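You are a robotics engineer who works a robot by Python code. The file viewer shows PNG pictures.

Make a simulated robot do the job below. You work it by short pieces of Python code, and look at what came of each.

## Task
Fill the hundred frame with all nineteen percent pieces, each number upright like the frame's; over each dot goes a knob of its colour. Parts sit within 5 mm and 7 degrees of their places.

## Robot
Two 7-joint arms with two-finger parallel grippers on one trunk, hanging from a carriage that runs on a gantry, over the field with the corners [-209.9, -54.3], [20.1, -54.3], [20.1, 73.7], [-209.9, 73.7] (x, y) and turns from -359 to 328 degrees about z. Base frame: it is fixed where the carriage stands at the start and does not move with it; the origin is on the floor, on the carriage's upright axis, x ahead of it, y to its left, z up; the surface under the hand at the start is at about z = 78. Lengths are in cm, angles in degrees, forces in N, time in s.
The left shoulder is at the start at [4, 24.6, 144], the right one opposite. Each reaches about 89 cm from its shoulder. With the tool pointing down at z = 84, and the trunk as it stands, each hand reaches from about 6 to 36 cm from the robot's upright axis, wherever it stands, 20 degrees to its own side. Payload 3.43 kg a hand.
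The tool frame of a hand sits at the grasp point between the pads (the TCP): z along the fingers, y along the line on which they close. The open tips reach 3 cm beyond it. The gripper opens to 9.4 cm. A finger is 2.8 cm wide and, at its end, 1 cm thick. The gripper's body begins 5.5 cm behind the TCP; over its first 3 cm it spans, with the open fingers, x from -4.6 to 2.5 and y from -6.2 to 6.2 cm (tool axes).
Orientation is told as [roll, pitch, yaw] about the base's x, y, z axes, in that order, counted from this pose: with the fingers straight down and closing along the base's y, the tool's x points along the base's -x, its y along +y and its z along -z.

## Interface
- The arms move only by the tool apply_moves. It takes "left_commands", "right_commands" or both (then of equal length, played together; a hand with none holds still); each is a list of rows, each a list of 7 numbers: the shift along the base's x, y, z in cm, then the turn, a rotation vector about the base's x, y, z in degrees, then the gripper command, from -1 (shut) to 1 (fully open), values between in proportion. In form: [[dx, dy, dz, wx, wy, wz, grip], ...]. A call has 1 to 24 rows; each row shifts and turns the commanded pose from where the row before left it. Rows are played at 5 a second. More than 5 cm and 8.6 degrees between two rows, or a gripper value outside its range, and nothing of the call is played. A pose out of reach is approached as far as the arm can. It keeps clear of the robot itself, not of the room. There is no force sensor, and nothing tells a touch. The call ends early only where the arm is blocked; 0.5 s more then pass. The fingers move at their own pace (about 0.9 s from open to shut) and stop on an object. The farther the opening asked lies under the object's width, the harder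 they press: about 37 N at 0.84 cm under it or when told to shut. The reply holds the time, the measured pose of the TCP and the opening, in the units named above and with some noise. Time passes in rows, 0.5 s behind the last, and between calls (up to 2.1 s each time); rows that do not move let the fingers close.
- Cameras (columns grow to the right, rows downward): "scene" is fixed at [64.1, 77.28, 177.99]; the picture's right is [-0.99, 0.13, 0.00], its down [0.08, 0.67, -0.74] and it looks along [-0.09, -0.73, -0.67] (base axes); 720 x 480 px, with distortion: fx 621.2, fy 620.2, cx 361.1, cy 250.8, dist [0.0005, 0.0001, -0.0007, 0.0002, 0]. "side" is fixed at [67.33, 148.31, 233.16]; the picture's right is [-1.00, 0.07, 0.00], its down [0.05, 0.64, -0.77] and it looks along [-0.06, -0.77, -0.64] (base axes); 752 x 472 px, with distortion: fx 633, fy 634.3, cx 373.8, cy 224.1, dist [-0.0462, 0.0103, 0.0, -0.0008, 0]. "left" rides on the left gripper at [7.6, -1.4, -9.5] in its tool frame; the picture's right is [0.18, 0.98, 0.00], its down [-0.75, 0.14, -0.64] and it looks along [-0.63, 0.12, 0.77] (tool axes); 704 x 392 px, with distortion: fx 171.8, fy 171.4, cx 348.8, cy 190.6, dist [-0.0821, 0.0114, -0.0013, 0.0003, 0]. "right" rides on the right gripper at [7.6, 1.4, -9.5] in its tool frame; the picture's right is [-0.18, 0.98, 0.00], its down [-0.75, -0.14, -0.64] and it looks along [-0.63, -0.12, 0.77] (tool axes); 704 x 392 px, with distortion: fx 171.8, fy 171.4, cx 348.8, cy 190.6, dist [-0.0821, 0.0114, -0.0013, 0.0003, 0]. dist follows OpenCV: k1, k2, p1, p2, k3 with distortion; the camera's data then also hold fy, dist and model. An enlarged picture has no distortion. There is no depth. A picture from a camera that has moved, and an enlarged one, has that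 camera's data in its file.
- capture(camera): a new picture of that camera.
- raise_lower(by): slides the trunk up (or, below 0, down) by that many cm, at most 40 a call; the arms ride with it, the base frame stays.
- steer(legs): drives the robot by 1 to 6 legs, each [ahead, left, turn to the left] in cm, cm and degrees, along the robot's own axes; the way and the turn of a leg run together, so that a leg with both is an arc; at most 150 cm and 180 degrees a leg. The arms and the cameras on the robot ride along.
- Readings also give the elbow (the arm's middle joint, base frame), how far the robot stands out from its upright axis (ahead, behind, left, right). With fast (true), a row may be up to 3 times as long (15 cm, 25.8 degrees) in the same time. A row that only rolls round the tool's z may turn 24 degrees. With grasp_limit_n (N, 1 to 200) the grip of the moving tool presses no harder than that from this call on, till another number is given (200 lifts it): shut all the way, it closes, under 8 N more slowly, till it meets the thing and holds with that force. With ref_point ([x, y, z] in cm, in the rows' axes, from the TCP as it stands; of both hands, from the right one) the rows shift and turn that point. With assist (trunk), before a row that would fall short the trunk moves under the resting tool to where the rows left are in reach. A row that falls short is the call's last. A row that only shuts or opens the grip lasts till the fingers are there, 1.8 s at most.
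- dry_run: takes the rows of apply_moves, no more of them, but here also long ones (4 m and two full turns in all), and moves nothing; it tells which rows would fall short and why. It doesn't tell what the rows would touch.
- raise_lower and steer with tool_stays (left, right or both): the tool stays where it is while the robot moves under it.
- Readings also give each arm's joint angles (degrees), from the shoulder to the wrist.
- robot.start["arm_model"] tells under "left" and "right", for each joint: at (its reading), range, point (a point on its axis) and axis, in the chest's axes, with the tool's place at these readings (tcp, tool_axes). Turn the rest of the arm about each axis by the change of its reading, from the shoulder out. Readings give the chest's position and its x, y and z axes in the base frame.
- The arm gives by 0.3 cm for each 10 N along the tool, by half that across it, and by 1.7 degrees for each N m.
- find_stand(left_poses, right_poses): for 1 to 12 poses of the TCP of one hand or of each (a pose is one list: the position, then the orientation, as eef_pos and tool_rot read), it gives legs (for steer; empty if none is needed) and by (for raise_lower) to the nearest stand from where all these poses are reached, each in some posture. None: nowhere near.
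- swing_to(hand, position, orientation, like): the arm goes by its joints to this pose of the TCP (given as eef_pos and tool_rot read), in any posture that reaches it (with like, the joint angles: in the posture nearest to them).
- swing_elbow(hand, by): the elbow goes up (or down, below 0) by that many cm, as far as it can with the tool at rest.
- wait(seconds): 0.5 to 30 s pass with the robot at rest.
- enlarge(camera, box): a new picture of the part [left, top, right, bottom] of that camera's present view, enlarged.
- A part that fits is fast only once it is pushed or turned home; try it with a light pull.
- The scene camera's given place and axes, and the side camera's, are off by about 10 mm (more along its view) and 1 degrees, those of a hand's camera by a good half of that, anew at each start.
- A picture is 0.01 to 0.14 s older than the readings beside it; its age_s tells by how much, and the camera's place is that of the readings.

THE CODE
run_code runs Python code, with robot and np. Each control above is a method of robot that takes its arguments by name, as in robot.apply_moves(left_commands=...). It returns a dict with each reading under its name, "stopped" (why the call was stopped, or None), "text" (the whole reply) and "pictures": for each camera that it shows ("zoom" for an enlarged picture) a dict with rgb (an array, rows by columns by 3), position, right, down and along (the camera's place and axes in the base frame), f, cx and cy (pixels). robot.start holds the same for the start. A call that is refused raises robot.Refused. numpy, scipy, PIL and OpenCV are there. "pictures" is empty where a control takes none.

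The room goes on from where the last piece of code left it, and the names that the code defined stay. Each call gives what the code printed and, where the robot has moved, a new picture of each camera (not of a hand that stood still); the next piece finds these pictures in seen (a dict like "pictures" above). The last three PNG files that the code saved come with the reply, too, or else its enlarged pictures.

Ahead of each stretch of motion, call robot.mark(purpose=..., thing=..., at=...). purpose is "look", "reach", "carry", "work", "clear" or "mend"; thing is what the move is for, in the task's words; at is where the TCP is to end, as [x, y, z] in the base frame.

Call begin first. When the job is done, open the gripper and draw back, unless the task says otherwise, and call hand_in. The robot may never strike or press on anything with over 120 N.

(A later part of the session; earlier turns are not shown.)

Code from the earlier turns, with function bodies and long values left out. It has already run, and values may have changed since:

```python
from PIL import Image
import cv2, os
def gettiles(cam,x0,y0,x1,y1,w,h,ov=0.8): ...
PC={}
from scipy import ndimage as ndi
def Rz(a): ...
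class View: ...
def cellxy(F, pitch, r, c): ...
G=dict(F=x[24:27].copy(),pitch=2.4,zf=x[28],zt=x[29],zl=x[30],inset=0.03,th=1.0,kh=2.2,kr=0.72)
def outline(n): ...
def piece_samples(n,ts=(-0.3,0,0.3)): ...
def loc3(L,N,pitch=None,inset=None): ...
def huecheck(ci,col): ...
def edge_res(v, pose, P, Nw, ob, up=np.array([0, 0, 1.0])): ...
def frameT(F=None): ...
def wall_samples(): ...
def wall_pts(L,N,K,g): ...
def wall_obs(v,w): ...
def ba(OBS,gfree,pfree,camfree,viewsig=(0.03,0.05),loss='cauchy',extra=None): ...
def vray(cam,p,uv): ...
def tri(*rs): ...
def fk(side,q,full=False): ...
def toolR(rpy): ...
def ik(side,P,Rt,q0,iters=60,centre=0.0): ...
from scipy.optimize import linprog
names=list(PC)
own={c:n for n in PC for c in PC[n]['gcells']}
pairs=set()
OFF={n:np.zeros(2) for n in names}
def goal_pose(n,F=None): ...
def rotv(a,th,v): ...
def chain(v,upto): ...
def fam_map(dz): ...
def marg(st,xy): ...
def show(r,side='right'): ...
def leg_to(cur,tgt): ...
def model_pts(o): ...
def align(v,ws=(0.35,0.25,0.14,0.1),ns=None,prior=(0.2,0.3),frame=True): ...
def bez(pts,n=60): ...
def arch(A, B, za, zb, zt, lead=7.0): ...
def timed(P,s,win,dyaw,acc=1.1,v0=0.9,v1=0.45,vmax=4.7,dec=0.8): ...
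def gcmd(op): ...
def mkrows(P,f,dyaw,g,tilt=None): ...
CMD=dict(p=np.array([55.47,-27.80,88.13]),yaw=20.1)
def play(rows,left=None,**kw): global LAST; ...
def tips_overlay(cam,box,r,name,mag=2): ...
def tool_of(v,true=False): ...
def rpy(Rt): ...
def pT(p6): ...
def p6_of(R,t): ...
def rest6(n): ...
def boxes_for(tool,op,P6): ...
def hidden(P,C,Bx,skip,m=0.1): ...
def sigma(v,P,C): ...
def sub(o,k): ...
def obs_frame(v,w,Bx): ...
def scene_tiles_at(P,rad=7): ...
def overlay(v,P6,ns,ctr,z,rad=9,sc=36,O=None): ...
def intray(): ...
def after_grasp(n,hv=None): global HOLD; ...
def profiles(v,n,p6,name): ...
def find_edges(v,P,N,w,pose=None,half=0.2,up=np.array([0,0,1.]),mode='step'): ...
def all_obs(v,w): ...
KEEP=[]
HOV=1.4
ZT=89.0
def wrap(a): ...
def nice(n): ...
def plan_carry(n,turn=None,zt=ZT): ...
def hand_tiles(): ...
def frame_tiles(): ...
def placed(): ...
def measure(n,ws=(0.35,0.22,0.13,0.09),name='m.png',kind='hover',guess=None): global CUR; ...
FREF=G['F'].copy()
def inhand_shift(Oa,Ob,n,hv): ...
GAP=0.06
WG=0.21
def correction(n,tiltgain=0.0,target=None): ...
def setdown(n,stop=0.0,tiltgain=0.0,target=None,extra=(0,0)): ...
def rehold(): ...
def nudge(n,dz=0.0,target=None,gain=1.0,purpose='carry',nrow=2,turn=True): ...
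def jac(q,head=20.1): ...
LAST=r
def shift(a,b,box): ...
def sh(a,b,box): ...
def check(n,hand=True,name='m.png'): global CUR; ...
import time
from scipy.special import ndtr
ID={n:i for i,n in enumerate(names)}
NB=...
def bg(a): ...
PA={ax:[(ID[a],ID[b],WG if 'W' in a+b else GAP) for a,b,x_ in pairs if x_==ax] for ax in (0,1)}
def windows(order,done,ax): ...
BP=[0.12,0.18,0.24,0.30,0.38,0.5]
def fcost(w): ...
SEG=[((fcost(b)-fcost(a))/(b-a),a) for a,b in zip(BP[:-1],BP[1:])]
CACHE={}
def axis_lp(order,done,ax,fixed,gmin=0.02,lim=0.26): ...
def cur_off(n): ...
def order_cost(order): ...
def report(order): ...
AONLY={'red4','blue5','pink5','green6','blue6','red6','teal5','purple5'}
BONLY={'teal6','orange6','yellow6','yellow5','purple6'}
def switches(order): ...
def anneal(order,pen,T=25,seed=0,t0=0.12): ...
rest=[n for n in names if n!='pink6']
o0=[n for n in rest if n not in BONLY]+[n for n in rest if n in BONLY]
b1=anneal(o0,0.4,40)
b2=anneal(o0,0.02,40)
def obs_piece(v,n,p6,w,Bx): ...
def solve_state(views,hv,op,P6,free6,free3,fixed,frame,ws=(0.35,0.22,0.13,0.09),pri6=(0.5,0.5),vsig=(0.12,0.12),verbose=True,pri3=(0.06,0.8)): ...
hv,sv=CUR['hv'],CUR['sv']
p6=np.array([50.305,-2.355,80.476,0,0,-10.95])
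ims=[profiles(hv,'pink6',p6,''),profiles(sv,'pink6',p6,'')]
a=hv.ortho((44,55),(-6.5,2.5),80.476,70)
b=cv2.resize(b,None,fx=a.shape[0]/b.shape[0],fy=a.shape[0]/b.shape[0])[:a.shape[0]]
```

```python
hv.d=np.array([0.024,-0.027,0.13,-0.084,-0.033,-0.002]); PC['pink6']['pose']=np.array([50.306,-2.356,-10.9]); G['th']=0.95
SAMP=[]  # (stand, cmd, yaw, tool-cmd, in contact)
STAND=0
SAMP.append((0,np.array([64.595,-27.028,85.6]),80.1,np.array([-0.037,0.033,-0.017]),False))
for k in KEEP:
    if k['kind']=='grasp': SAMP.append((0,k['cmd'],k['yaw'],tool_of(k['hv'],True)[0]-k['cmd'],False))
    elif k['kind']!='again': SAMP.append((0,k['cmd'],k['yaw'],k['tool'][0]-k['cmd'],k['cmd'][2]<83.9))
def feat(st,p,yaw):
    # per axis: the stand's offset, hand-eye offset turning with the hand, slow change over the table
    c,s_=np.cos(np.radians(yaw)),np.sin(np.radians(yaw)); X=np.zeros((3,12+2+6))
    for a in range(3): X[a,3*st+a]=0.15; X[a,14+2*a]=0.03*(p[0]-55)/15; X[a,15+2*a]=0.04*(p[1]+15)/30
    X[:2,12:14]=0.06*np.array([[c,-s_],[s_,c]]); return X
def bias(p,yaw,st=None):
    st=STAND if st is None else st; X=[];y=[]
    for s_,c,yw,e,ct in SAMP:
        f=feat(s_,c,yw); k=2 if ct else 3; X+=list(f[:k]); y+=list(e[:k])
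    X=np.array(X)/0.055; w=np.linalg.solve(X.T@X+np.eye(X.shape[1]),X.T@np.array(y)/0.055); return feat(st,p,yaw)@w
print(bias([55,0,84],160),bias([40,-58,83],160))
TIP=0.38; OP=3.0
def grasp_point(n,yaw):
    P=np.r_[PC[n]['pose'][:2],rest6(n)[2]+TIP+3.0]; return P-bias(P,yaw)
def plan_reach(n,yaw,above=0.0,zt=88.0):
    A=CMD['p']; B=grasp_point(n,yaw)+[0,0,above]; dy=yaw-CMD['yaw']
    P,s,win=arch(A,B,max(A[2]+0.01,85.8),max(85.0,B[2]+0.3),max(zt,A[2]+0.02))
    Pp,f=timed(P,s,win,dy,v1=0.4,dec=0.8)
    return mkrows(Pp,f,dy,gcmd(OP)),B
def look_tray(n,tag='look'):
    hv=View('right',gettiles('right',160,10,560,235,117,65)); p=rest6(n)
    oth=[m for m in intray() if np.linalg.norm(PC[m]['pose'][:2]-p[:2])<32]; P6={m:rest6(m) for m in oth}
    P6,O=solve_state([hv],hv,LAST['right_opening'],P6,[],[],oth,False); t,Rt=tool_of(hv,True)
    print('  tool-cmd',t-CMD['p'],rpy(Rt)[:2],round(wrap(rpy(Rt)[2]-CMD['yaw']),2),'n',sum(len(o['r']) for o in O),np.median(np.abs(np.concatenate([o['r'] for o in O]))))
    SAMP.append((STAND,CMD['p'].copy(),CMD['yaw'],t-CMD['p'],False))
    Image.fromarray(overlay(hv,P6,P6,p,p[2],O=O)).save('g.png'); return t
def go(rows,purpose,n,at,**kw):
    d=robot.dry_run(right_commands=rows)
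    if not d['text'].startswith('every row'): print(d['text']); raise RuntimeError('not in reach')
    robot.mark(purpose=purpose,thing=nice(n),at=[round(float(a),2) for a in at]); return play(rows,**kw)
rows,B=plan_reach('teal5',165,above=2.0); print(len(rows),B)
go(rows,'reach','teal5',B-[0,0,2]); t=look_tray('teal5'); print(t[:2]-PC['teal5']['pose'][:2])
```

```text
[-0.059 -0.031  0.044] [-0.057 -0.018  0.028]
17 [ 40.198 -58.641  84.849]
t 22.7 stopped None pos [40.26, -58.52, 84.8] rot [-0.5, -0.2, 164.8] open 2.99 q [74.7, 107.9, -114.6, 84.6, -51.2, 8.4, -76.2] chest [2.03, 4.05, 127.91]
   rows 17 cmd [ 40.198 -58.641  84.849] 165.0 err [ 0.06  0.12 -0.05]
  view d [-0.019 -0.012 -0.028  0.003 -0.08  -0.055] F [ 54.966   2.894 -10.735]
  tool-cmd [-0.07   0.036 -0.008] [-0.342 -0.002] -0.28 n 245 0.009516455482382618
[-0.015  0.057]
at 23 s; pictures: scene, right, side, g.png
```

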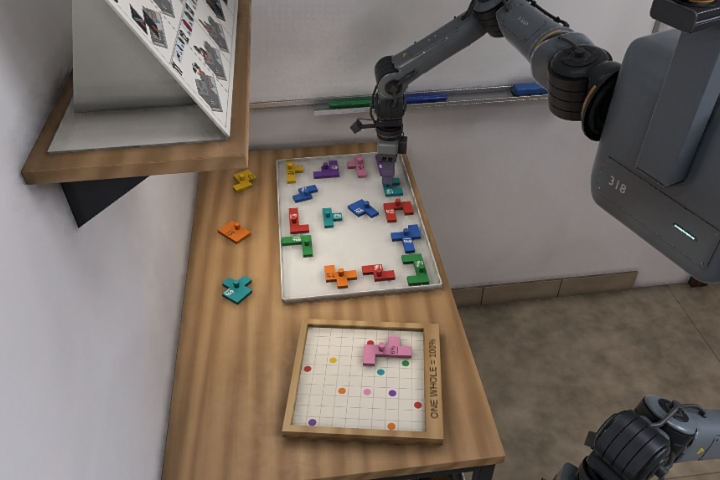

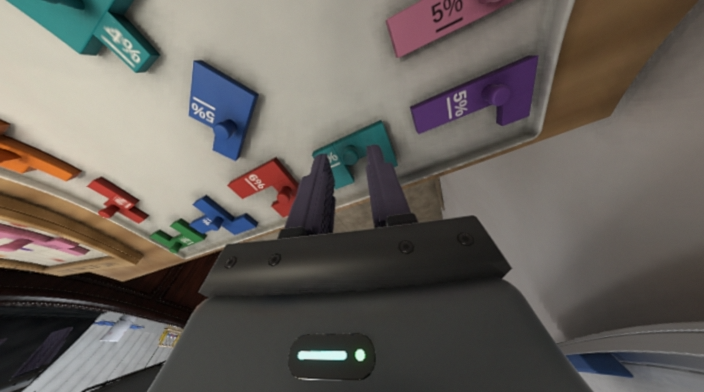

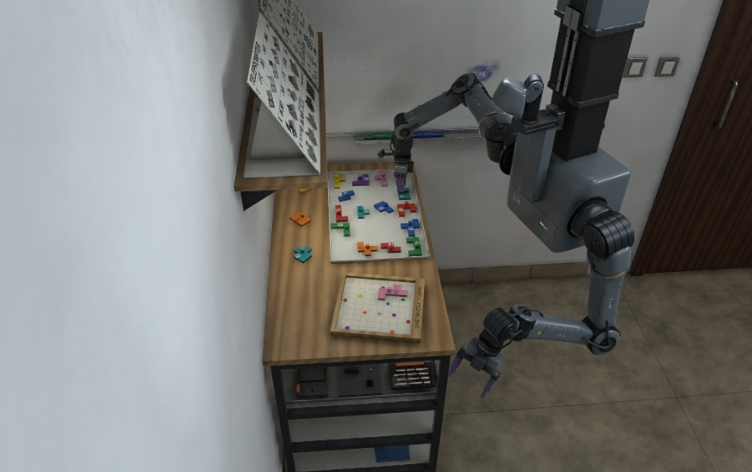

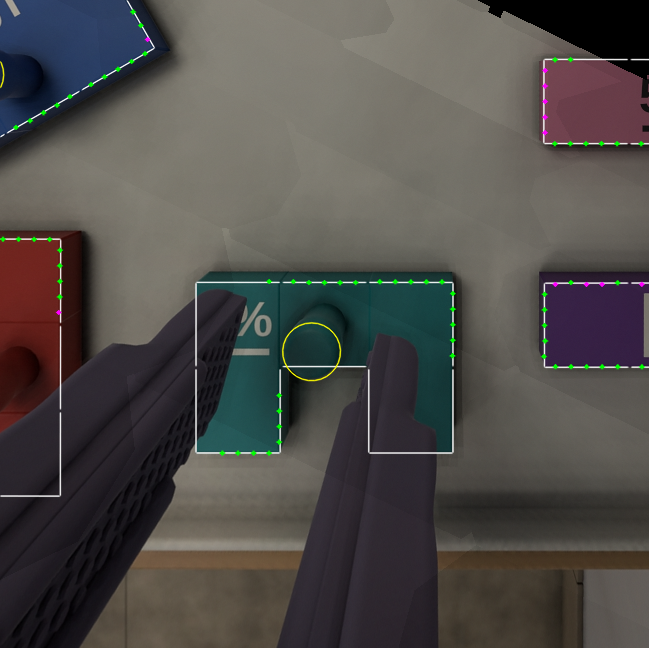

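```python
def after_grasp(n):
    global HOLD
    hv=View('right',gettiles('right',160,10,560,235,117,65))
    p=rest6(n); sv=View('scene',scene_tiles_at(p)); PC[n]['held']=True
    oth=[m for m in intray() if np.linalg.norm(PC[m]['pose'][:2]-p[:2])<32]
    P6={m:rest6(m) for m in oth+[n]}
    P6,O=solve_state([hv,sv],hv,LAST['right_opening'],P6,[n],[],oth,False,pri6=(0.1,0.25))
    t,Rt=tool_of(hv,True); R,tp=pT(P6[n]); HOLD=dict(n=n,R=Rt.T@R,t=Rt.T@(tp-t),p6=P6[n],tool=(t,Rt),cmd=CMD['p'].copy(),yaw=CMD['yaw'])
    no=sum(len(o['r']) for o in O if o['n']!=n and o['v'] is hv)
    print('  moved by grasp',P6[n]-p,'in hand',HOLD['t'],'\n  tool-cmd',t-CMD['p'],rpy(Rt)[:2],round(wrap(rpy(Rt)[2]-CMD['yaw']),2),'ref pts',no)
    if no>40: SAMP.append((STAND,CMD['p'].copy(),CMD['yaw'],t-CMD['p'],False))
    Image.fromarray(np.hstack([overlay(v,P6,P6,p,p[2],O=O) for v in (hv,sv)])).save('g.png')
g=gcmd(OP)
rows=[[0,0,z,0,0,0,g] for z in (-0.6,-0.8,-0.45,-0.15)]+[[0,0,0,0,0,0,-1]]
go(rows,'reach','teal5',CMD['p']-[0,0,2]); after_grasp('teal5')
```

```text
t 25.5 stopped None pos [40.2, -58.53, 82.92] rot [-0.5, -0.1, 165.0] open 1.24 q [74.0, 105.3, -118.4, 82.7, -46.8, 9.6, -75.0] chest [2.03, 4.05, 127.91]
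   rows 5 cmd [ 40.198 -58.641  82.849] 165.0 err [0.   0.11 0.07]
  view d [ 0.029  0.077 -0.007 -0.11  -0.078 -0.067] F [ 54.966   2.894 -10.735]
   teal5 [ 40.16  -58.565  79.493  -0.077   0.043   0.086] sd [0.007 0.008 0.011 0.107 0.177 0.115] [('right', 17, 0.006, 0), ('scene', 35, 0.005, 0)]
  moved by grasp [ 0.017  0.097 -0.003 -0.077  0.043  0.111] in hand [-0.006 -0.042  3.371] 
  tool-cmd [-0.042  0.016  0.015] [-0.296 -0.101] -0.06 ref pts 199
at 26 s; pictures: scene, right, side, g.png
```

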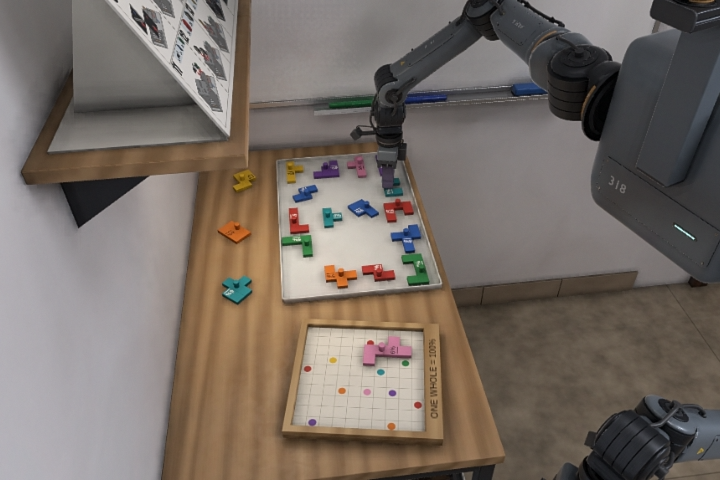

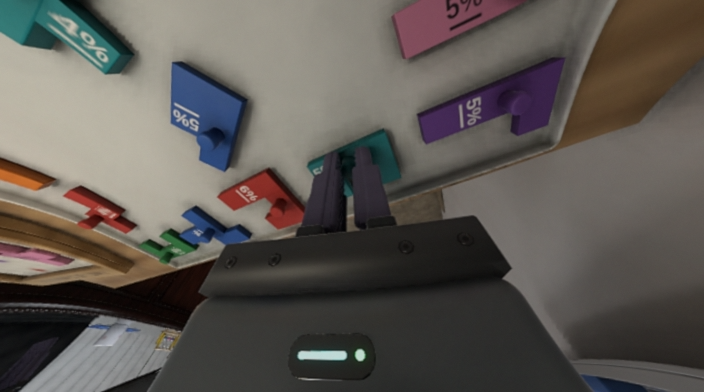

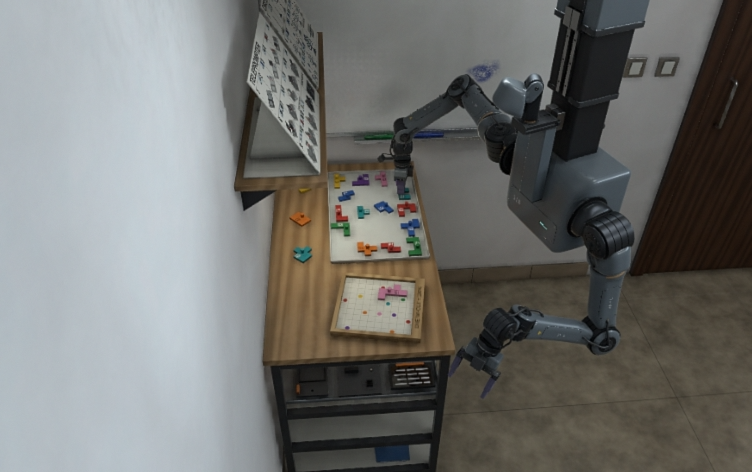

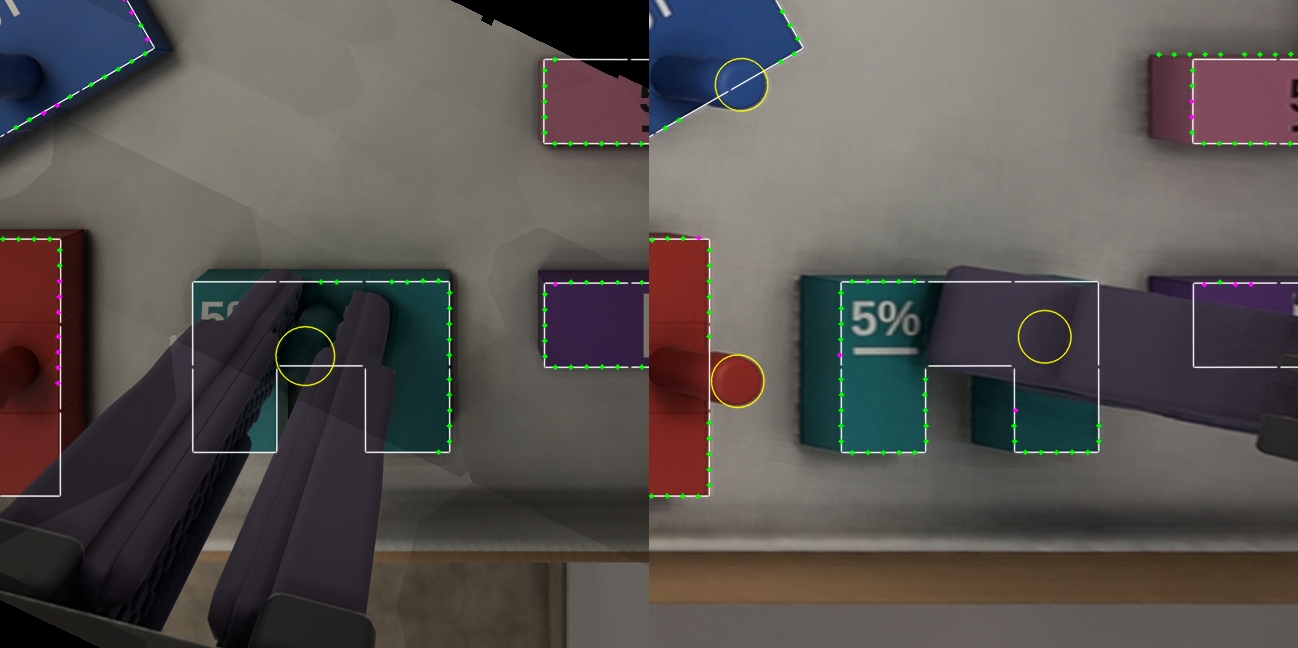

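```python
YG=-0.037
def grasp_point(n,yaw):
    P=np.r_[PC[n]['pose'][:2],rest6(n)[2]+TIP+3.0]-toolR([0,0,yaw])@np.array([0,YG,0]); return P-bias(P,yaw)
def order_cost2(order):
    full=placed()+order; c=order_cost(order); i=full.index
    if i('yellow6')>max(i('red6'),i('green6')): c+=0.55
    return c
AONLY={'green6','blue6','purple5','red4','blue5','pink5','red5'}; BONLY={'teal6','orange6','yellow6','yellow5','purple6'}
def anneal(order,pen,T=25,seed=0,t0=0.1,keep=0):
    rg_=np.random.default_rng(seed); f=lambda o:order_cost2(o)+pen*switches(o); c=f(order); best=(c,list(order)); st=time.time()
    while time.time()-st<T:
        o=list(order); i,j=rg_.integers(keep,len(o),size=2); o.insert(j,o.pop(i)); c2=f(o); tmp=t0*(1-(time.time()-st)/T)+0.004
        if c2<c or rg_.random()<np.exp((c-c2)/tmp):
            order,c=o,c2
            if c<best[0]: best=(c,list(o))
    return best
bs=[anneal(b1[1],0.2,35,seed=s_,keep=1) for s_ in (1,2)]
for b in bs: print(b[0],switches(b[1]),order_cost2(b[1])); report(b[1])
```

```text
2.291843832272261 1 2.091843832272261
   teal5 [ 0.19  -0.106] [9.0, 9.0]
   green5 [-0.19  -0.026] [0.27, 9.0]
   teal4 [ 0.03  -0.066] [0.31, 9.0]
   blue5 [-0.19  -0.066] [0.3, 9.0]
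   purple5 [0.15 0.19] [9.0, 9.0]
   blue6 [-0.01  0.19] [9.0, 9.0]
   red4 [-0.001 -0.026] [9.0, 0.24]
   red5 [-0.19  -0.066] [9.0, 0.34]
   green6 [-0.01  -0.066] [9.0, 9.0]
   orange5 [-0.03  -0.106] [9.0, 0.38]
   pink5 [0.01  0.055] [9.0, 0.38]
   teal6 [0.08  0.048] [0.28, 0.42]
   blue4 [ 0.08 -0.1 ] [0.31, 0.12]
   yellow5 [-0.073 -0.128] [0.27, 0.24]
   yellow6 [-0.03  -0.106] [0.32, 0.12]
   red6 [ 0.113 -0.066] [0.3, 0.12]
   orange6 [-0.073  0.19 ] [0.3, 9.0]
   purple6 [-0.06   0.094] [0.32, 0.38]
2.291843832272261 1 2.091843832272261
   teal5 [ 0.19  -0.106] [9.0, 9.0]
   purple5 [0.15 0.19] [9.0, 9.0]
   blue6 [-0.01  0.19] [9.0, 9.0]
   green5 [-0.19  -0.026] [0.27, 9.0]
   red4 [-0.001 -0.026] [9.0, 0.24]
   green6 [-0.001 -0.066] [9.0, 9.0]
   orange5 [-0.03  -0.106] [9.0, 0.38]
   blue4 [ 0.08 -0.1 ] [0.31, 0.12]
   teal4 [ 0.039 -0.066] [0.31, 9.0]
   pink5 [0.01  0.055] [9.0, 0.38]
   blue5 [-0.19  -0.066] [0.31, 9.0]
   red5 [-0.19  -0.066] [9.0, 0.34]
   teal6 [0.08  0.048] [0.28, 0.42]
   orange6 [-0.073  0.19 ] [0.3, 9.0]
   yellow6 [-0.03  -0.106] [0.31, 0.12]
   purple6 [-0.06   0.094] [0.32, 0.38]
   yellow5 [-0.073 -0.128] [0.27, 0.24]
   red6 [ 0.113 -0.066] [0.3, 0.12]
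at 26 s; pictures: none, as the robot has not moved
```

```python
ORDER=list(bs[0][1])
def remaining(): return [n for n in ORDER if not PC[n].get('placed')]
def lp_targets(order=None):
    order=remaining() if order is None else order; done=placed(); X=[]
    for ax in (0,1):
        for gm in (0.02,0.0,-0.02,-0.05,-0.1):
            x=axis_lp(order,done,ax,{ID[n]:round(float(cur_off(n)[ax]),3) for n in done},gmin=gm)[1]
            if x is not None: break
        if gm<0.02: print('  LP axis',ax,'needs gap',gm)
        X.append(x)
    return {n:np.array([X[0][ID[n]],X[1][ID[n]]]) for n in order}
def off_pose(n,off): return np.r_[cellxy(G['F'],2.4,*PC[n]['goal'])+Rz(G['F'][2])[:2,:2]@off,G['F'][2]]
def rim_pts(n):
    Q=[]
    cs=set(PC[n]['cells'])
    for c,nn,rc in outline(n):
        t=np.array([-nn[1],nn[0]])
        for sg in (-1,1):
            nb=(int(rc[0]-sg*t[0]),int(rc[1]-sg*t[1])); dg=(int(nb[0]-nn[0]),int(nb[1]-nn[1]))
            ext=-0.03 if nb not in cs else (0.03 if dg in cs else 0)
            Q.append(c*2.4+nn*1.17+sg*t*(1.2+ext))
        Q.append(c*2.4+nn*1.17)
    return np.array(Q)
def sdf_piece(n,Q):
    # Q in the piece's axes
    d=np.full(Q.shape[:-1],9.); cs=set(PC[n]['cells']); B_=[(np.array([-r,-c])*2.4,np.array([1.17,1.17])) for r,c in cs]
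    for r,c in cs:
        if (r+1,c) in cs: B_.append((np.array([-r-.5,-c])*2.4,np.array([2.37,1.17])))
        if (r,c+1) in cs: B_.append((np.array([-r,-c-.5])*2.4,np.array([1.17,2.37])))
    for ctr,h in B_:
        q=abs(Q-ctr)-h; d=np.minimum(d,np.linalg.norm(np.maximum(q,0),axis=-1)+np.minimum(q.max(-1),0))
    return d
def clearance(n,offs,turn=0.0,who=False):
    # least gap of piece n at these offsets (frame axes) to the walls and the placed pieces
    offs=np.atleast_2d(offs); r,c=PC[n]['goal']; ctr=np.array([4.5-r,4.5-c])*2.4+offs; Rn=Rz(turn)[:2,:2]
    Q=ctr[:,None]+(rim_pts(n)@Rn.T)[None]; D={'wall':(G['hin']-abs(Q).max(2)).min(1)}
    for m in placed():
        if m==n or min(max(abs(a[0]-b[0]),abs(a[1]-b[1])) for a in PC[n]['gcells'] for b in PC[m]['gcells'])>1: continue
        rm,cm=PC[m]['goal']; cm_=np.array([4.5-rm,4.5-cm])*2.4+cur_off(m); Rm=Rz(wrap(PC[m]['pose'][2]-G['F'][2]))[:2,:2]
        Qm=cm_+rim_pts(m)@Rm.T
        D[m]=np.minimum(sdf_piece(m,(Q-cm_)@Rm).min(1),sdf_piece(n,(Qm[None]-ctr[:,None])@Rn).min(1))
    if who: return {k:round(float(v[0]),3) for k,v in D.items() if v[0]<1}
    return np.min(list(D.values()),0)
def entry(n,tgt,turn=0.0,sig=0.06):
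    g=np.arange(-0.7,0.7001,0.01); X,Y=np.meshgrid(g,g,indexing='ij'); C=clearance(n,np.c_[X.ravel(),Y.ravel()],turn).reshape(X.shape)
    Pr=ndi.gaussian_filter(np.clip(C/0.01+0.5,0,1),sig/0.01,mode='constant'); sc=Pr-0.03*np.hypot(X-tgt[0],Y-tgt[1]); i=np.unravel_index(sc.argmax(),sc.shape)
    return np.array([X[i],Y[i]]),float(Pr[i]),float(C[i])
def plan_carry(n,off,turn=None,zt=ZT):
    gp=off_pose(n,off); p6=HOLD['p6']; dy=wrap(gp[2]-p6[5])
    if turn is not None and abs(turn-dy)>180: dy+=360*np.sign(turn-dy)
    off2=Rz(dy)@(p6[:3]-HOLD['tool'][0])
    B=np.r_[gp[:2],G['zf']+G['th']+HOV]-off2; B=B-bias(B,CMD['yaw']+dy)
    A=CMD['p']; P,s,win=arch(A,B,A[2]+3.2,B[2]+1.6,zt)
    Pp,f=timed(P,s,win,dy,v1=0.35,dec=0.7)
    return mkrows(Pp,f,dy,-1.),B
def measure(n,first=False,kind='hover',name='m.png',contact=False,verbose=True):
    global CUR,FREF
    hv=hand_tiles(); sv=frame_tiles(); pl=[m for m in placed() if m!=n]; P6={m:rest6(m) for m in pl}; held=PC[n].get('held')
    def guess():
        if not held: return rest6(n)
        t,Rt=tool_of(hv,True); return p6_of(Rt@HOLD['R'],t+Rt@HOLD['t'])
    # start from the commanded place, then the camera against the frame and what lies in it
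    hv.d=np.r_[CMD['p']+bias(CMD['p'],CMD['yaw'])-tool_of(hv)[0],0,0,0]*0.6
    P6[n]=guess(); F0=G['F'].copy()
    solve_state([hv,sv],hv,LAST['right_opening'],P6,[],[],pl,True,ws=(0.25,0.19),verbose=False)
    P6[n]=guess(); pred=P6[n].copy()
    P6,O=solve_state([hv,sv],hv,LAST['right_opening'],P6,[n],pl,[],True,ws=(0.19,0.14,0.1,0.08),pri6=(0.15,0.4),verbose=verbose)
    t,Rt=tool_of(hv,True); Rf=Rz(G['F'][2])[:2,:2]
    if abs(G['F']-F0)[:2].max()>0.015: print('  frame moved',G['F']-F0)
    for m in pl:
        mv=P6[m][[0,1,5]]-PC[m]['pose']
        if abs(mv[:2]).max()>0.025 or abs(mv[2])>0.45: print('  shifted',m,mv[:2]@Rf,round(mv[2],2))
        PC[m]['pose']=P6[m][[0,1,5]].copy()
    off=(P6[n][:2]-off_pose(n,np.zeros(2))[:2])@Rf; turn=wrap(P6[n][5]-G['F'][2]); hgt=P6[n][2]-G['zf']-G['th']
    if held: print('  slip in hand',P6[n]-pred)
    print('  tool-cmd',t-CMD['p'],'bias',bias(CMD['p'],CMD['yaw']),rpy(Rt)[:2].round(2),round(wrap(rpy(Rt)[2]-CMD['yaw']),2))
    print('  OFF',off,'turn',round(turn,2),'height',round(hgt,3),'tilt',P6[n][3:5].round(2),'gaps',clearance(n,off,turn,True))
    CUR=dict(n=n,p6=P6[n],tool=(t,Rt),hv=hv,sv=sv,O=O,P6=P6,cmd=CMD['p'].copy(),yaw=CMD['yaw'],off=off,turn=turn,h=hgt)
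    if kind!='again' and not contact: SAMP.append((STAND,CMD['p'].copy(),CMD['yaw'],t-CMD['p'],held and hgt<0.06))
    if held: rehold()
    else: PC[n]['pose']=P6[n][[0,1,5]].copy()
    Image.fromarray(np.hstack([overlay(v,P6,P6,P6[n],P6[n][2],O=O) for v in (hv,sv)])).save(name)
def carry(n,turn=None):
    global TGT,ENT
    TGT=lp_targets()[n]; ENT,pr,cl=entry(n,TGT); print('target',TGT,'entry',ENT,'p',round(pr,3),'clear',round(cl,3))
    rows,B=plan_carry(n,ENT,turn); go(rows,'carry',n,B-[0,0,HOV]); measure(n)
carry('teal5')
```

```text
target [ 0.19  -0.106] entry [ 0.02 -0.01] p 0.999 clear 0.195
t 29.5 stopped None pos [64.11, -7.41, 85.36] rot [-0.5, 0.1, 154.2] open 1.24 q [78.1, 41.5, -100.9, 73.8, -69.0, -3.4, -11.7] chest [2.02, 4.0, 128.38]
   rows 18 cmd [64.074 -7.422 85.209] 154.18 err [0.04 0.01 0.15]
  view d [ 0.004 -0.195  0.044 -0.015  0.094  0.047] F [ 54.966   2.895 -10.733]
   teal5 [ 64.05   -7.408  81.841   0.121  -0.348 -10.69 ] sd [0.008 0.012 0.016 0.161 0.263 0.136] [('right', 17, 0.003, 0), ('scene', 38, 0.003, 2)]
  slip in hand [-0.044 -0.014 -0.04   0.08  -0.27  -0.222]
  tool-cmd [-0.001 -0.042  0.042] bias [-0.059 -0.021  0.038] [-0.47 -0.04] 0.2
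  OFF [ 0.043 -0.031] turn 0.04 height 1.365 tilt [ 0.12 -0.35] gaps {'wall': 0.169}
at 30 s; pictures: scene, right, side, m.png
```

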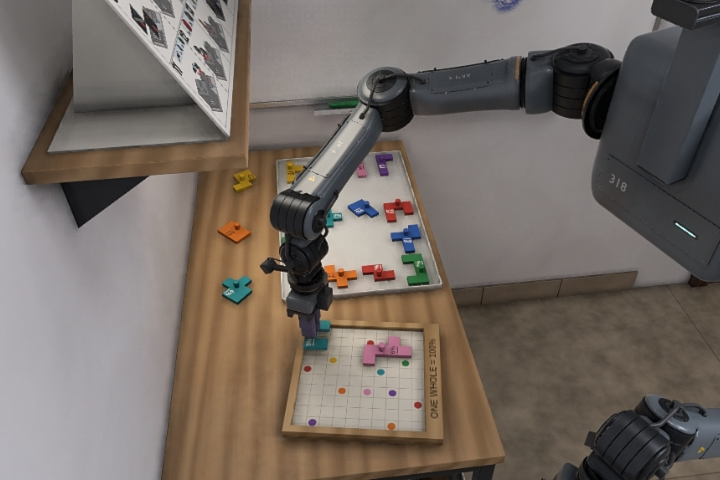

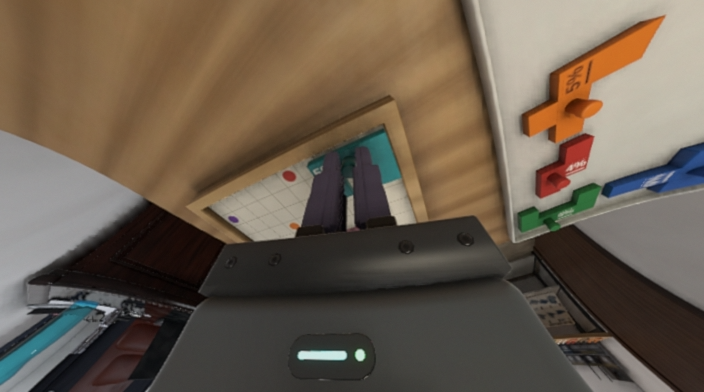

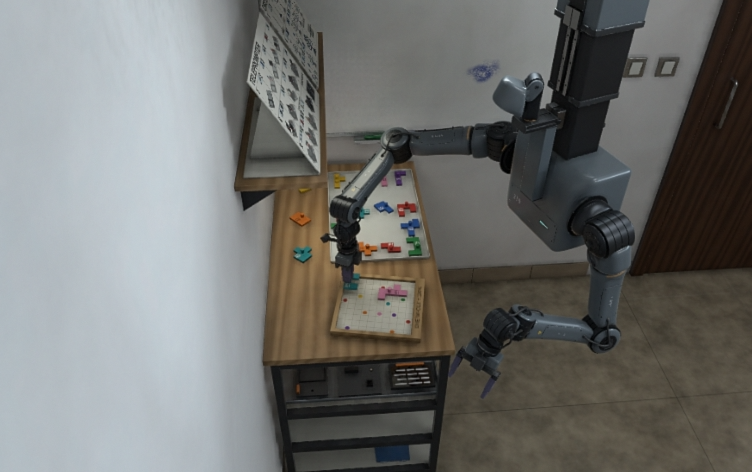

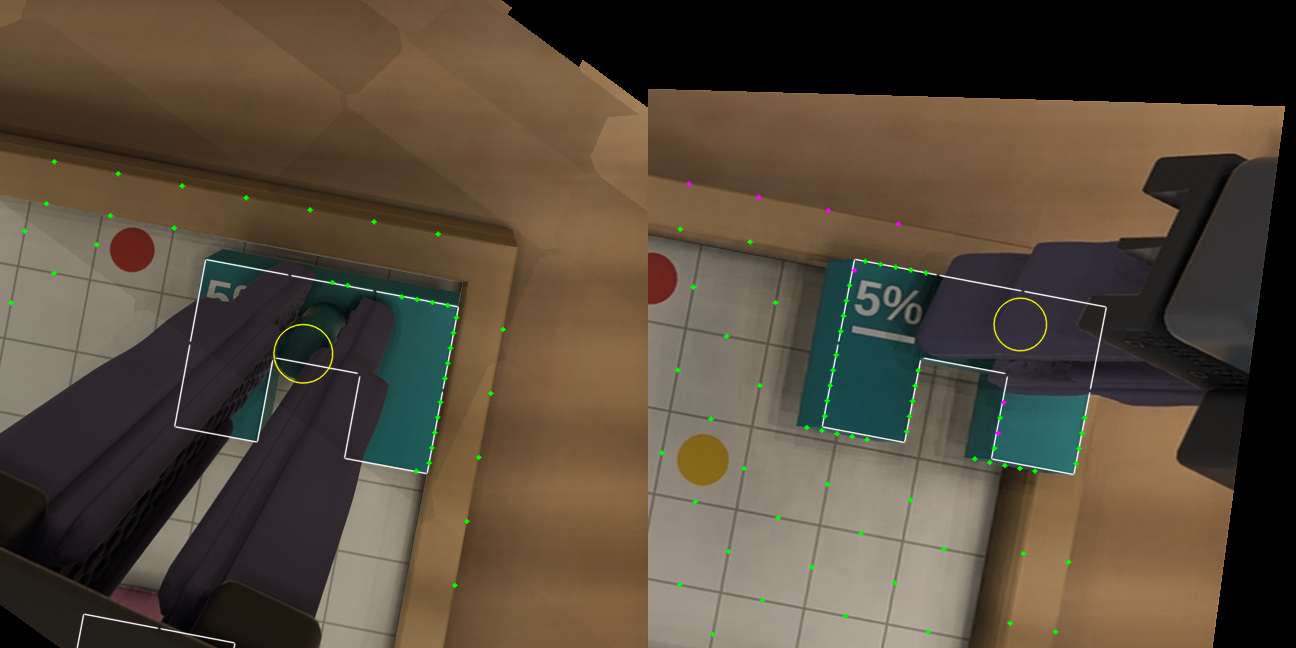

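```python
n='teal5'; dz=-(CUR['h']-0.15)
rows=[[0,0,float(dz*a),0,0,0,-1] for a in (0.25,0.4,0.25,0.1)]
go(rows,'carry',n,CMD['p']+[0,0,dz]); measure(n)
```

```text
t 30.6 stopped None pos [64.04, -7.36, 83.91] rot [-0.5, 0.0, 154.2] open 1.24 q [76.9, 40.7, -101.2, 72.3, -67.8, -3.5, -12.3] chest [2.02, 3.98, 128.37]
   rows 4 cmd [64.074 -7.422 83.993] 154.18 err [-0.03  0.06 -0.08]
  view d [ 0.086 -0.134  0.053 -0.066  0.069  0.008] F [ 54.966   2.894 -10.736]
   teal5 [ 64.057  -7.446  80.577  -0.147   0.009 -10.68 ] sd [0.008 0.012 0.016 0.19  0.245 0.143] [('right', 17, 0.001, 0), ('scene', 37, 0.015, 2)]
  slip in hand [ 0.031 -0.031 -0.014 -0.255  0.403  0.026]
  tool-cmd [-0.028 -0.05   0.01 ] bias [-0.045 -0.026  0.039] [-0.48  0.01] 0.16
  OFF [ 0.058 -0.066] turn 0.06 height 0.102 tilt [-0.15  0.01] gaps {'wall': 0.146}
at 31 s; pictures: scene, right, side, m.png
```

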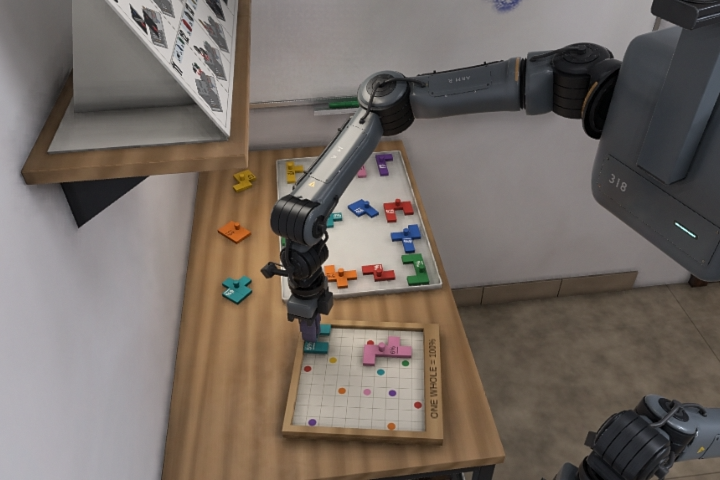

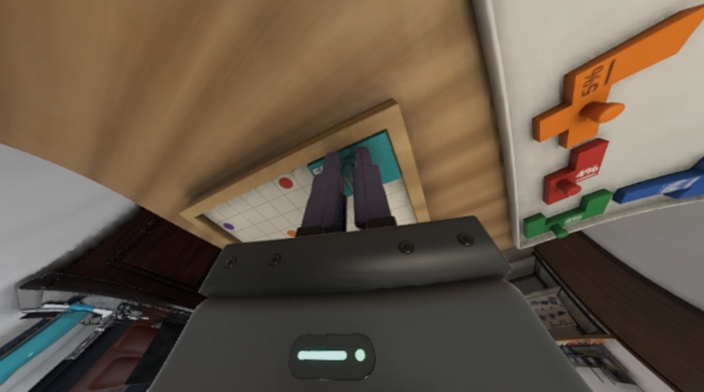

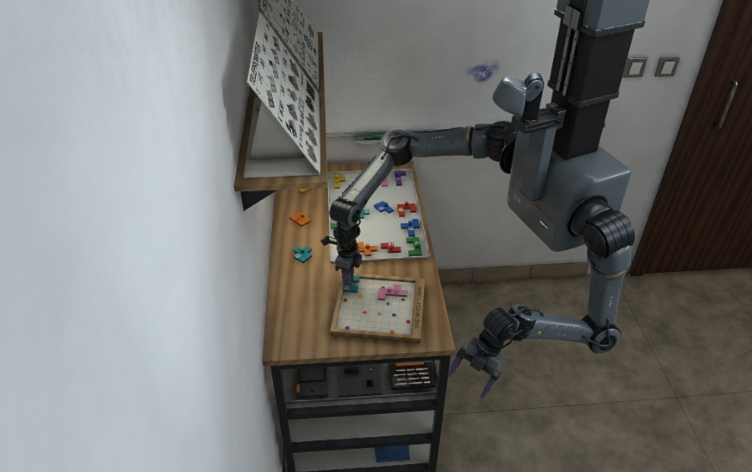

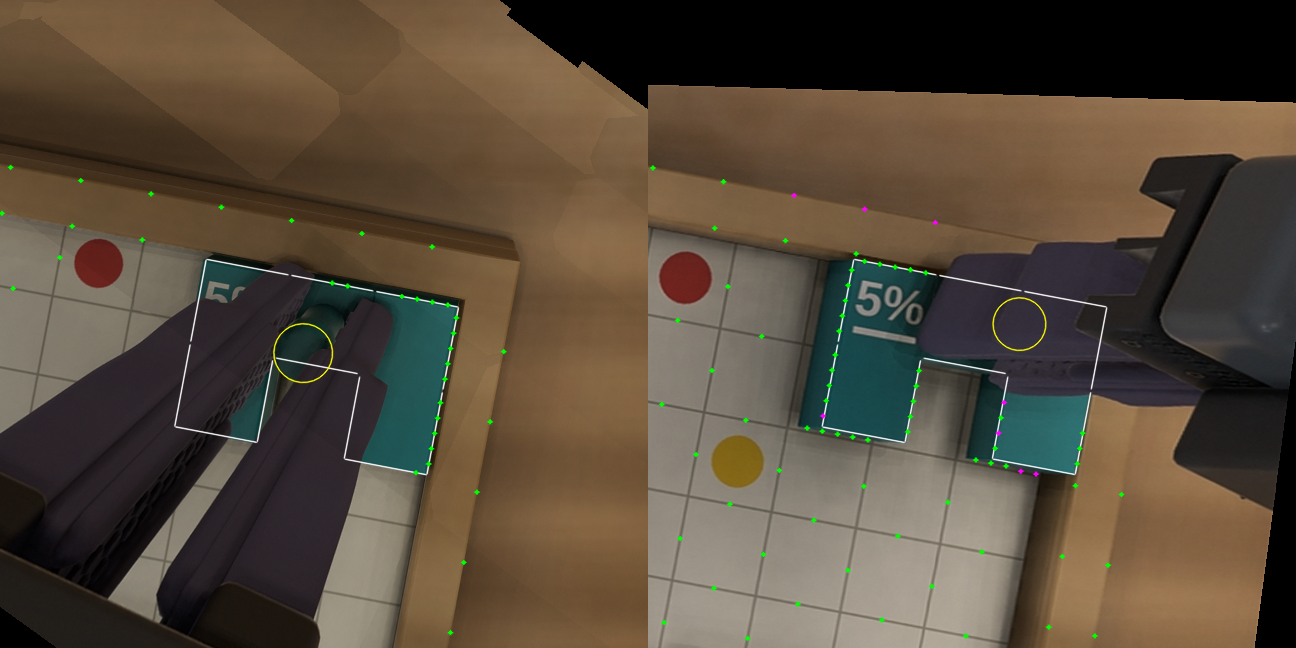

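```python
def fvec(d): return Rz(G['F'][2])[:2,:2]@np.asarray(d)
def slide(n,tgt,dz=None,purpose='carry',gain=1.0,turn=0.0):
    d=fvec(tgt-CUR['off'])*gain; dz=-CUR['h'] if dz is None else dz
    rows=[[d[0]*.5,d[1]*.5,dz*.2,0,0,turn*.5,-1],[d[0]*.5,d[1]*.5,dz*.3,0,0,turn*.5,-1],[0,0,dz*.5,0,0,0,-1]]
    go([[float(a) for a in q] for q in rows],purpose,n,CMD['p']+[d[0],d[1],dz]); measure(n,kind='slide')
slide('teal5',TGT)
```

```text
t 31.3 stopped None pos [64.16, -7.46, 84.02] rot [-0.5, 0.0, 154.2] open 1.24 q [77.0, 40.6, -101.2, 72.0, -67.8, -3.3, -12.5] chest [2.01, 3.98, 128.38]
   rows 3 cmd [64.197 -7.486 83.891] 154.18 err [-0.04  0.03  0.13]
  view d [ 0.054 -0.06   0.029 -0.032  0.077  0.016] F [ 54.966   2.894 -10.735]
   teal5 [ 64.096  -7.453  80.541  -0.191   0.289 -10.681] sd [0.008 0.012 0.016 0.191 0.243 0.139] [('right', 17, 0.002, 0), ('scene', 37, 0.013, 1)]
  slip in hand [-0.011  0.004 -0.041 -0.019  0.284 -0.035]
  tool-cmd [-0.092  0.004  0.116] bias [-0.042 -0.031  0.033] [-0.47  0.03] 0.17
  OFF [ 0.098 -0.065] turn 0.05 height 0.065 tilt [-0.19  0.29] gaps {'wall': 0.114}
at 31 s; pictures: scene, side, m.png
```

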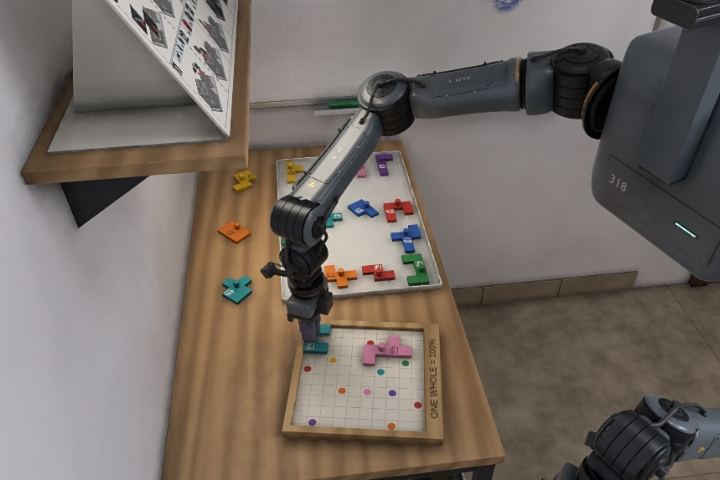

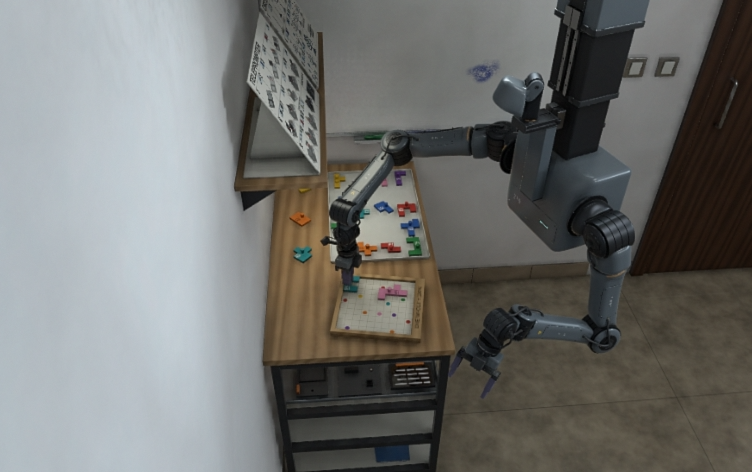

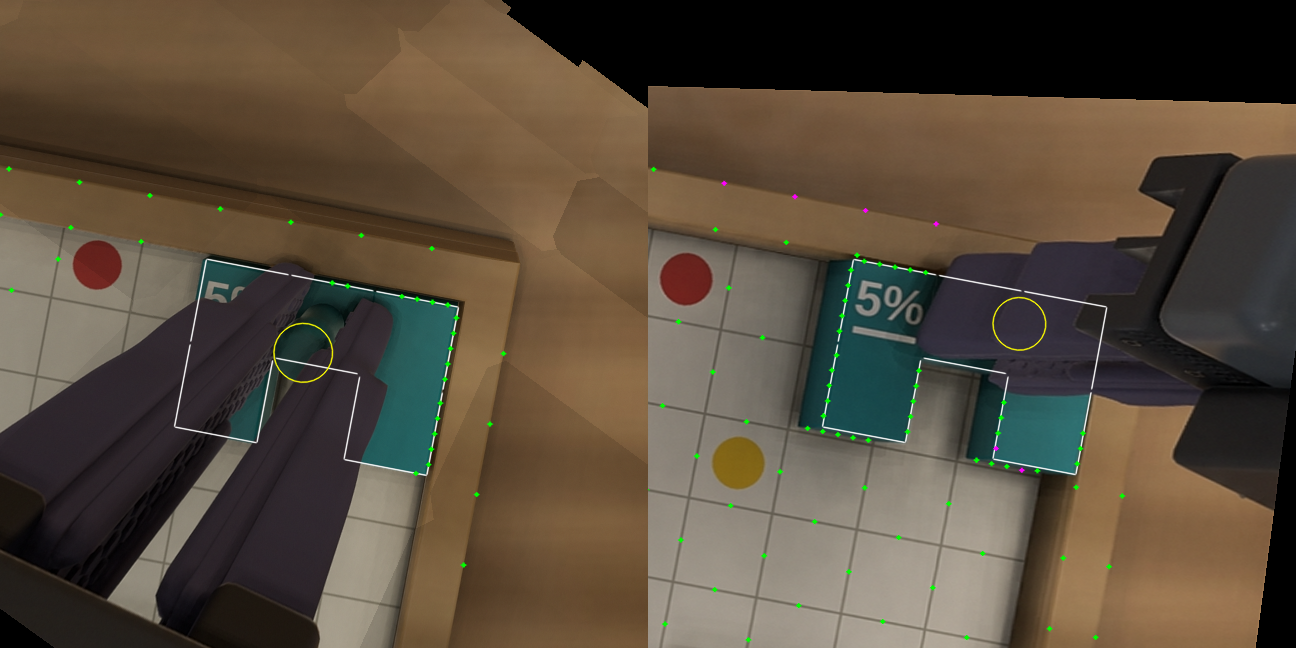

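```python
measure('teal5',kind='again'); print([p.get('age_s') for p in CUR['hv'].T][:2],[p.get('age_s') for p in CUR['sv'].T][:2])
```

```text
view d [ 0.055 -0.06   0.03  -0.036  0.084  0.015] F [ 54.966   2.894 -10.735]
   teal5 [ 64.096  -7.454  80.534  -0.266   0.385 -10.716] sd [0.008 0.012 0.016 0.191 0.242 0.139] [('right', 17, 0.002, 0), ('scene', 37, 0.013, 0)]
  slip in hand [ 0.008 -0.002 -0.01  -0.061  0.087 -0.038]
  tool-cmd [-0.092  0.003  0.117] bias [-0.05  -0.025  0.046] [-0.46  0.02] 0.17
  OFF [ 0.097 -0.066] turn 0.02 height 0.058 tilt [-0.27  0.39] gaps {'wall': 0.116}
[0.035, 0.035] [0.073, 0.073]
at 31 s; pictures: m.png
```

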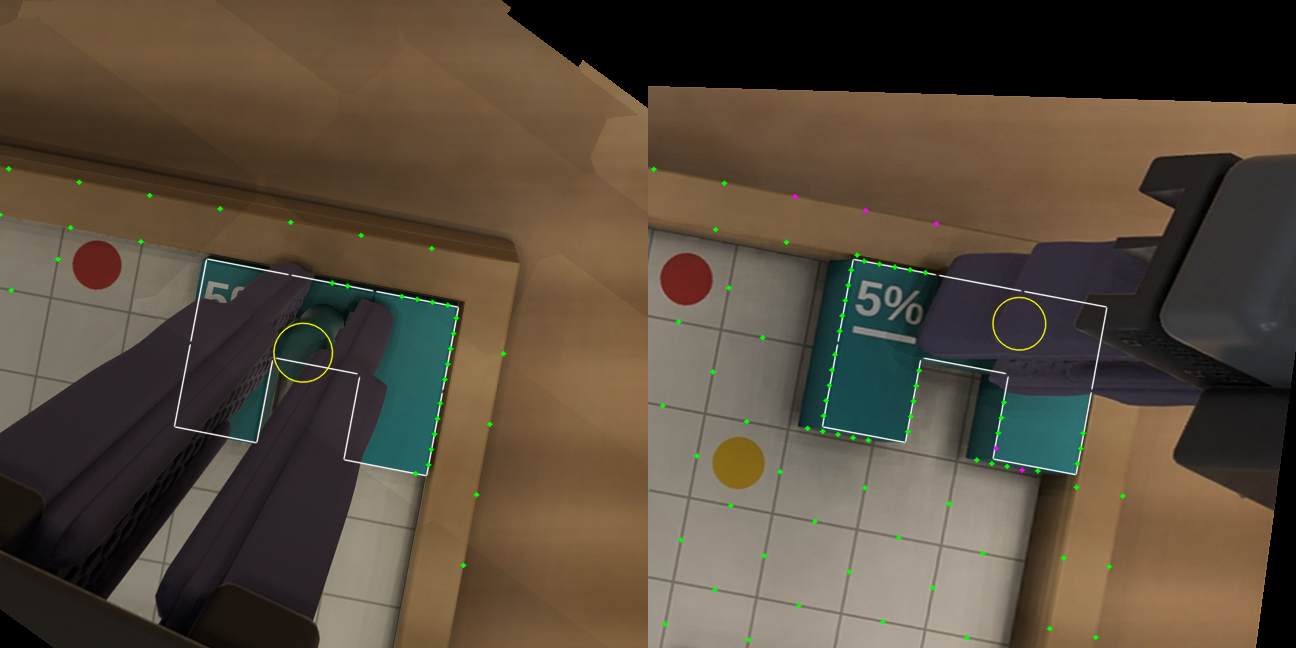

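```python
def delta_to(off,h):
    # the shift to command so that the piece ends, on average, at this offset and height
    e=CUR['tool'][0]-CUR['cmd']-bias(CUR['cmd'],CUR['yaw'])
    return np.r_[fvec(np.asarray(off)-CUR['off']),h-CUR['h']]+e
def slide(n,tgt,h=0.02,purpose='carry',turn=0.0,contact=False):
    d=delta_to(tgt,h); print('slide',d)
    rows=[[*(d*a),0,0,turn*a,-1] for a in (0.5,0.5)]
    go([[float(a) for a in q] for q in rows],purpose,n,CMD['p']+d); measure(n,kind='slide',contact=contact)
slide('teal5',np.array([0.23,-0.106]),0.03,contact=True)
```

```text
slide [ 0.081 -0.035  0.043]
t 31.8 stopped None pos [64.17, -7.47, 84.01] rot [-0.6, -0.1, 154.3] open 1.24 q [76.9, 40.6, -101.2, 71.9, -67.8, -3.2, -12.6] chest [1.99, 4.0, 128.38]
   rows 2 cmd [64.278 -7.521 83.934] 154.18 err [-0.11  0.05  0.08]
  view d [ 0.054 -0.054  0.023 -0.048  0.083  0.011] F [ 54.966   2.894 -10.734]
   teal5 [ 64.099  -7.453  80.521  -0.265   0.404 -10.684] sd [0.008 0.012 0.016 0.19  0.244 0.14 ] [('right', 17, 0.003, 0), ('scene', 37, 0.012, 0)]
  slip in hand [ 0.008 -0.002  0.005 -0.046 -0.027 -0.013]
  tool-cmd [-0.165  0.039  0.057] bias [-0.05  -0.025  0.046] [-0.48 -0.05] 0.2
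  OFF [ 0.101 -0.066] turn 0.05 height 0.046 tilt [-0.26  0.4 ] gaps {'wall': 0.111}
at 32 s; pictures: scene, side, m.png
```

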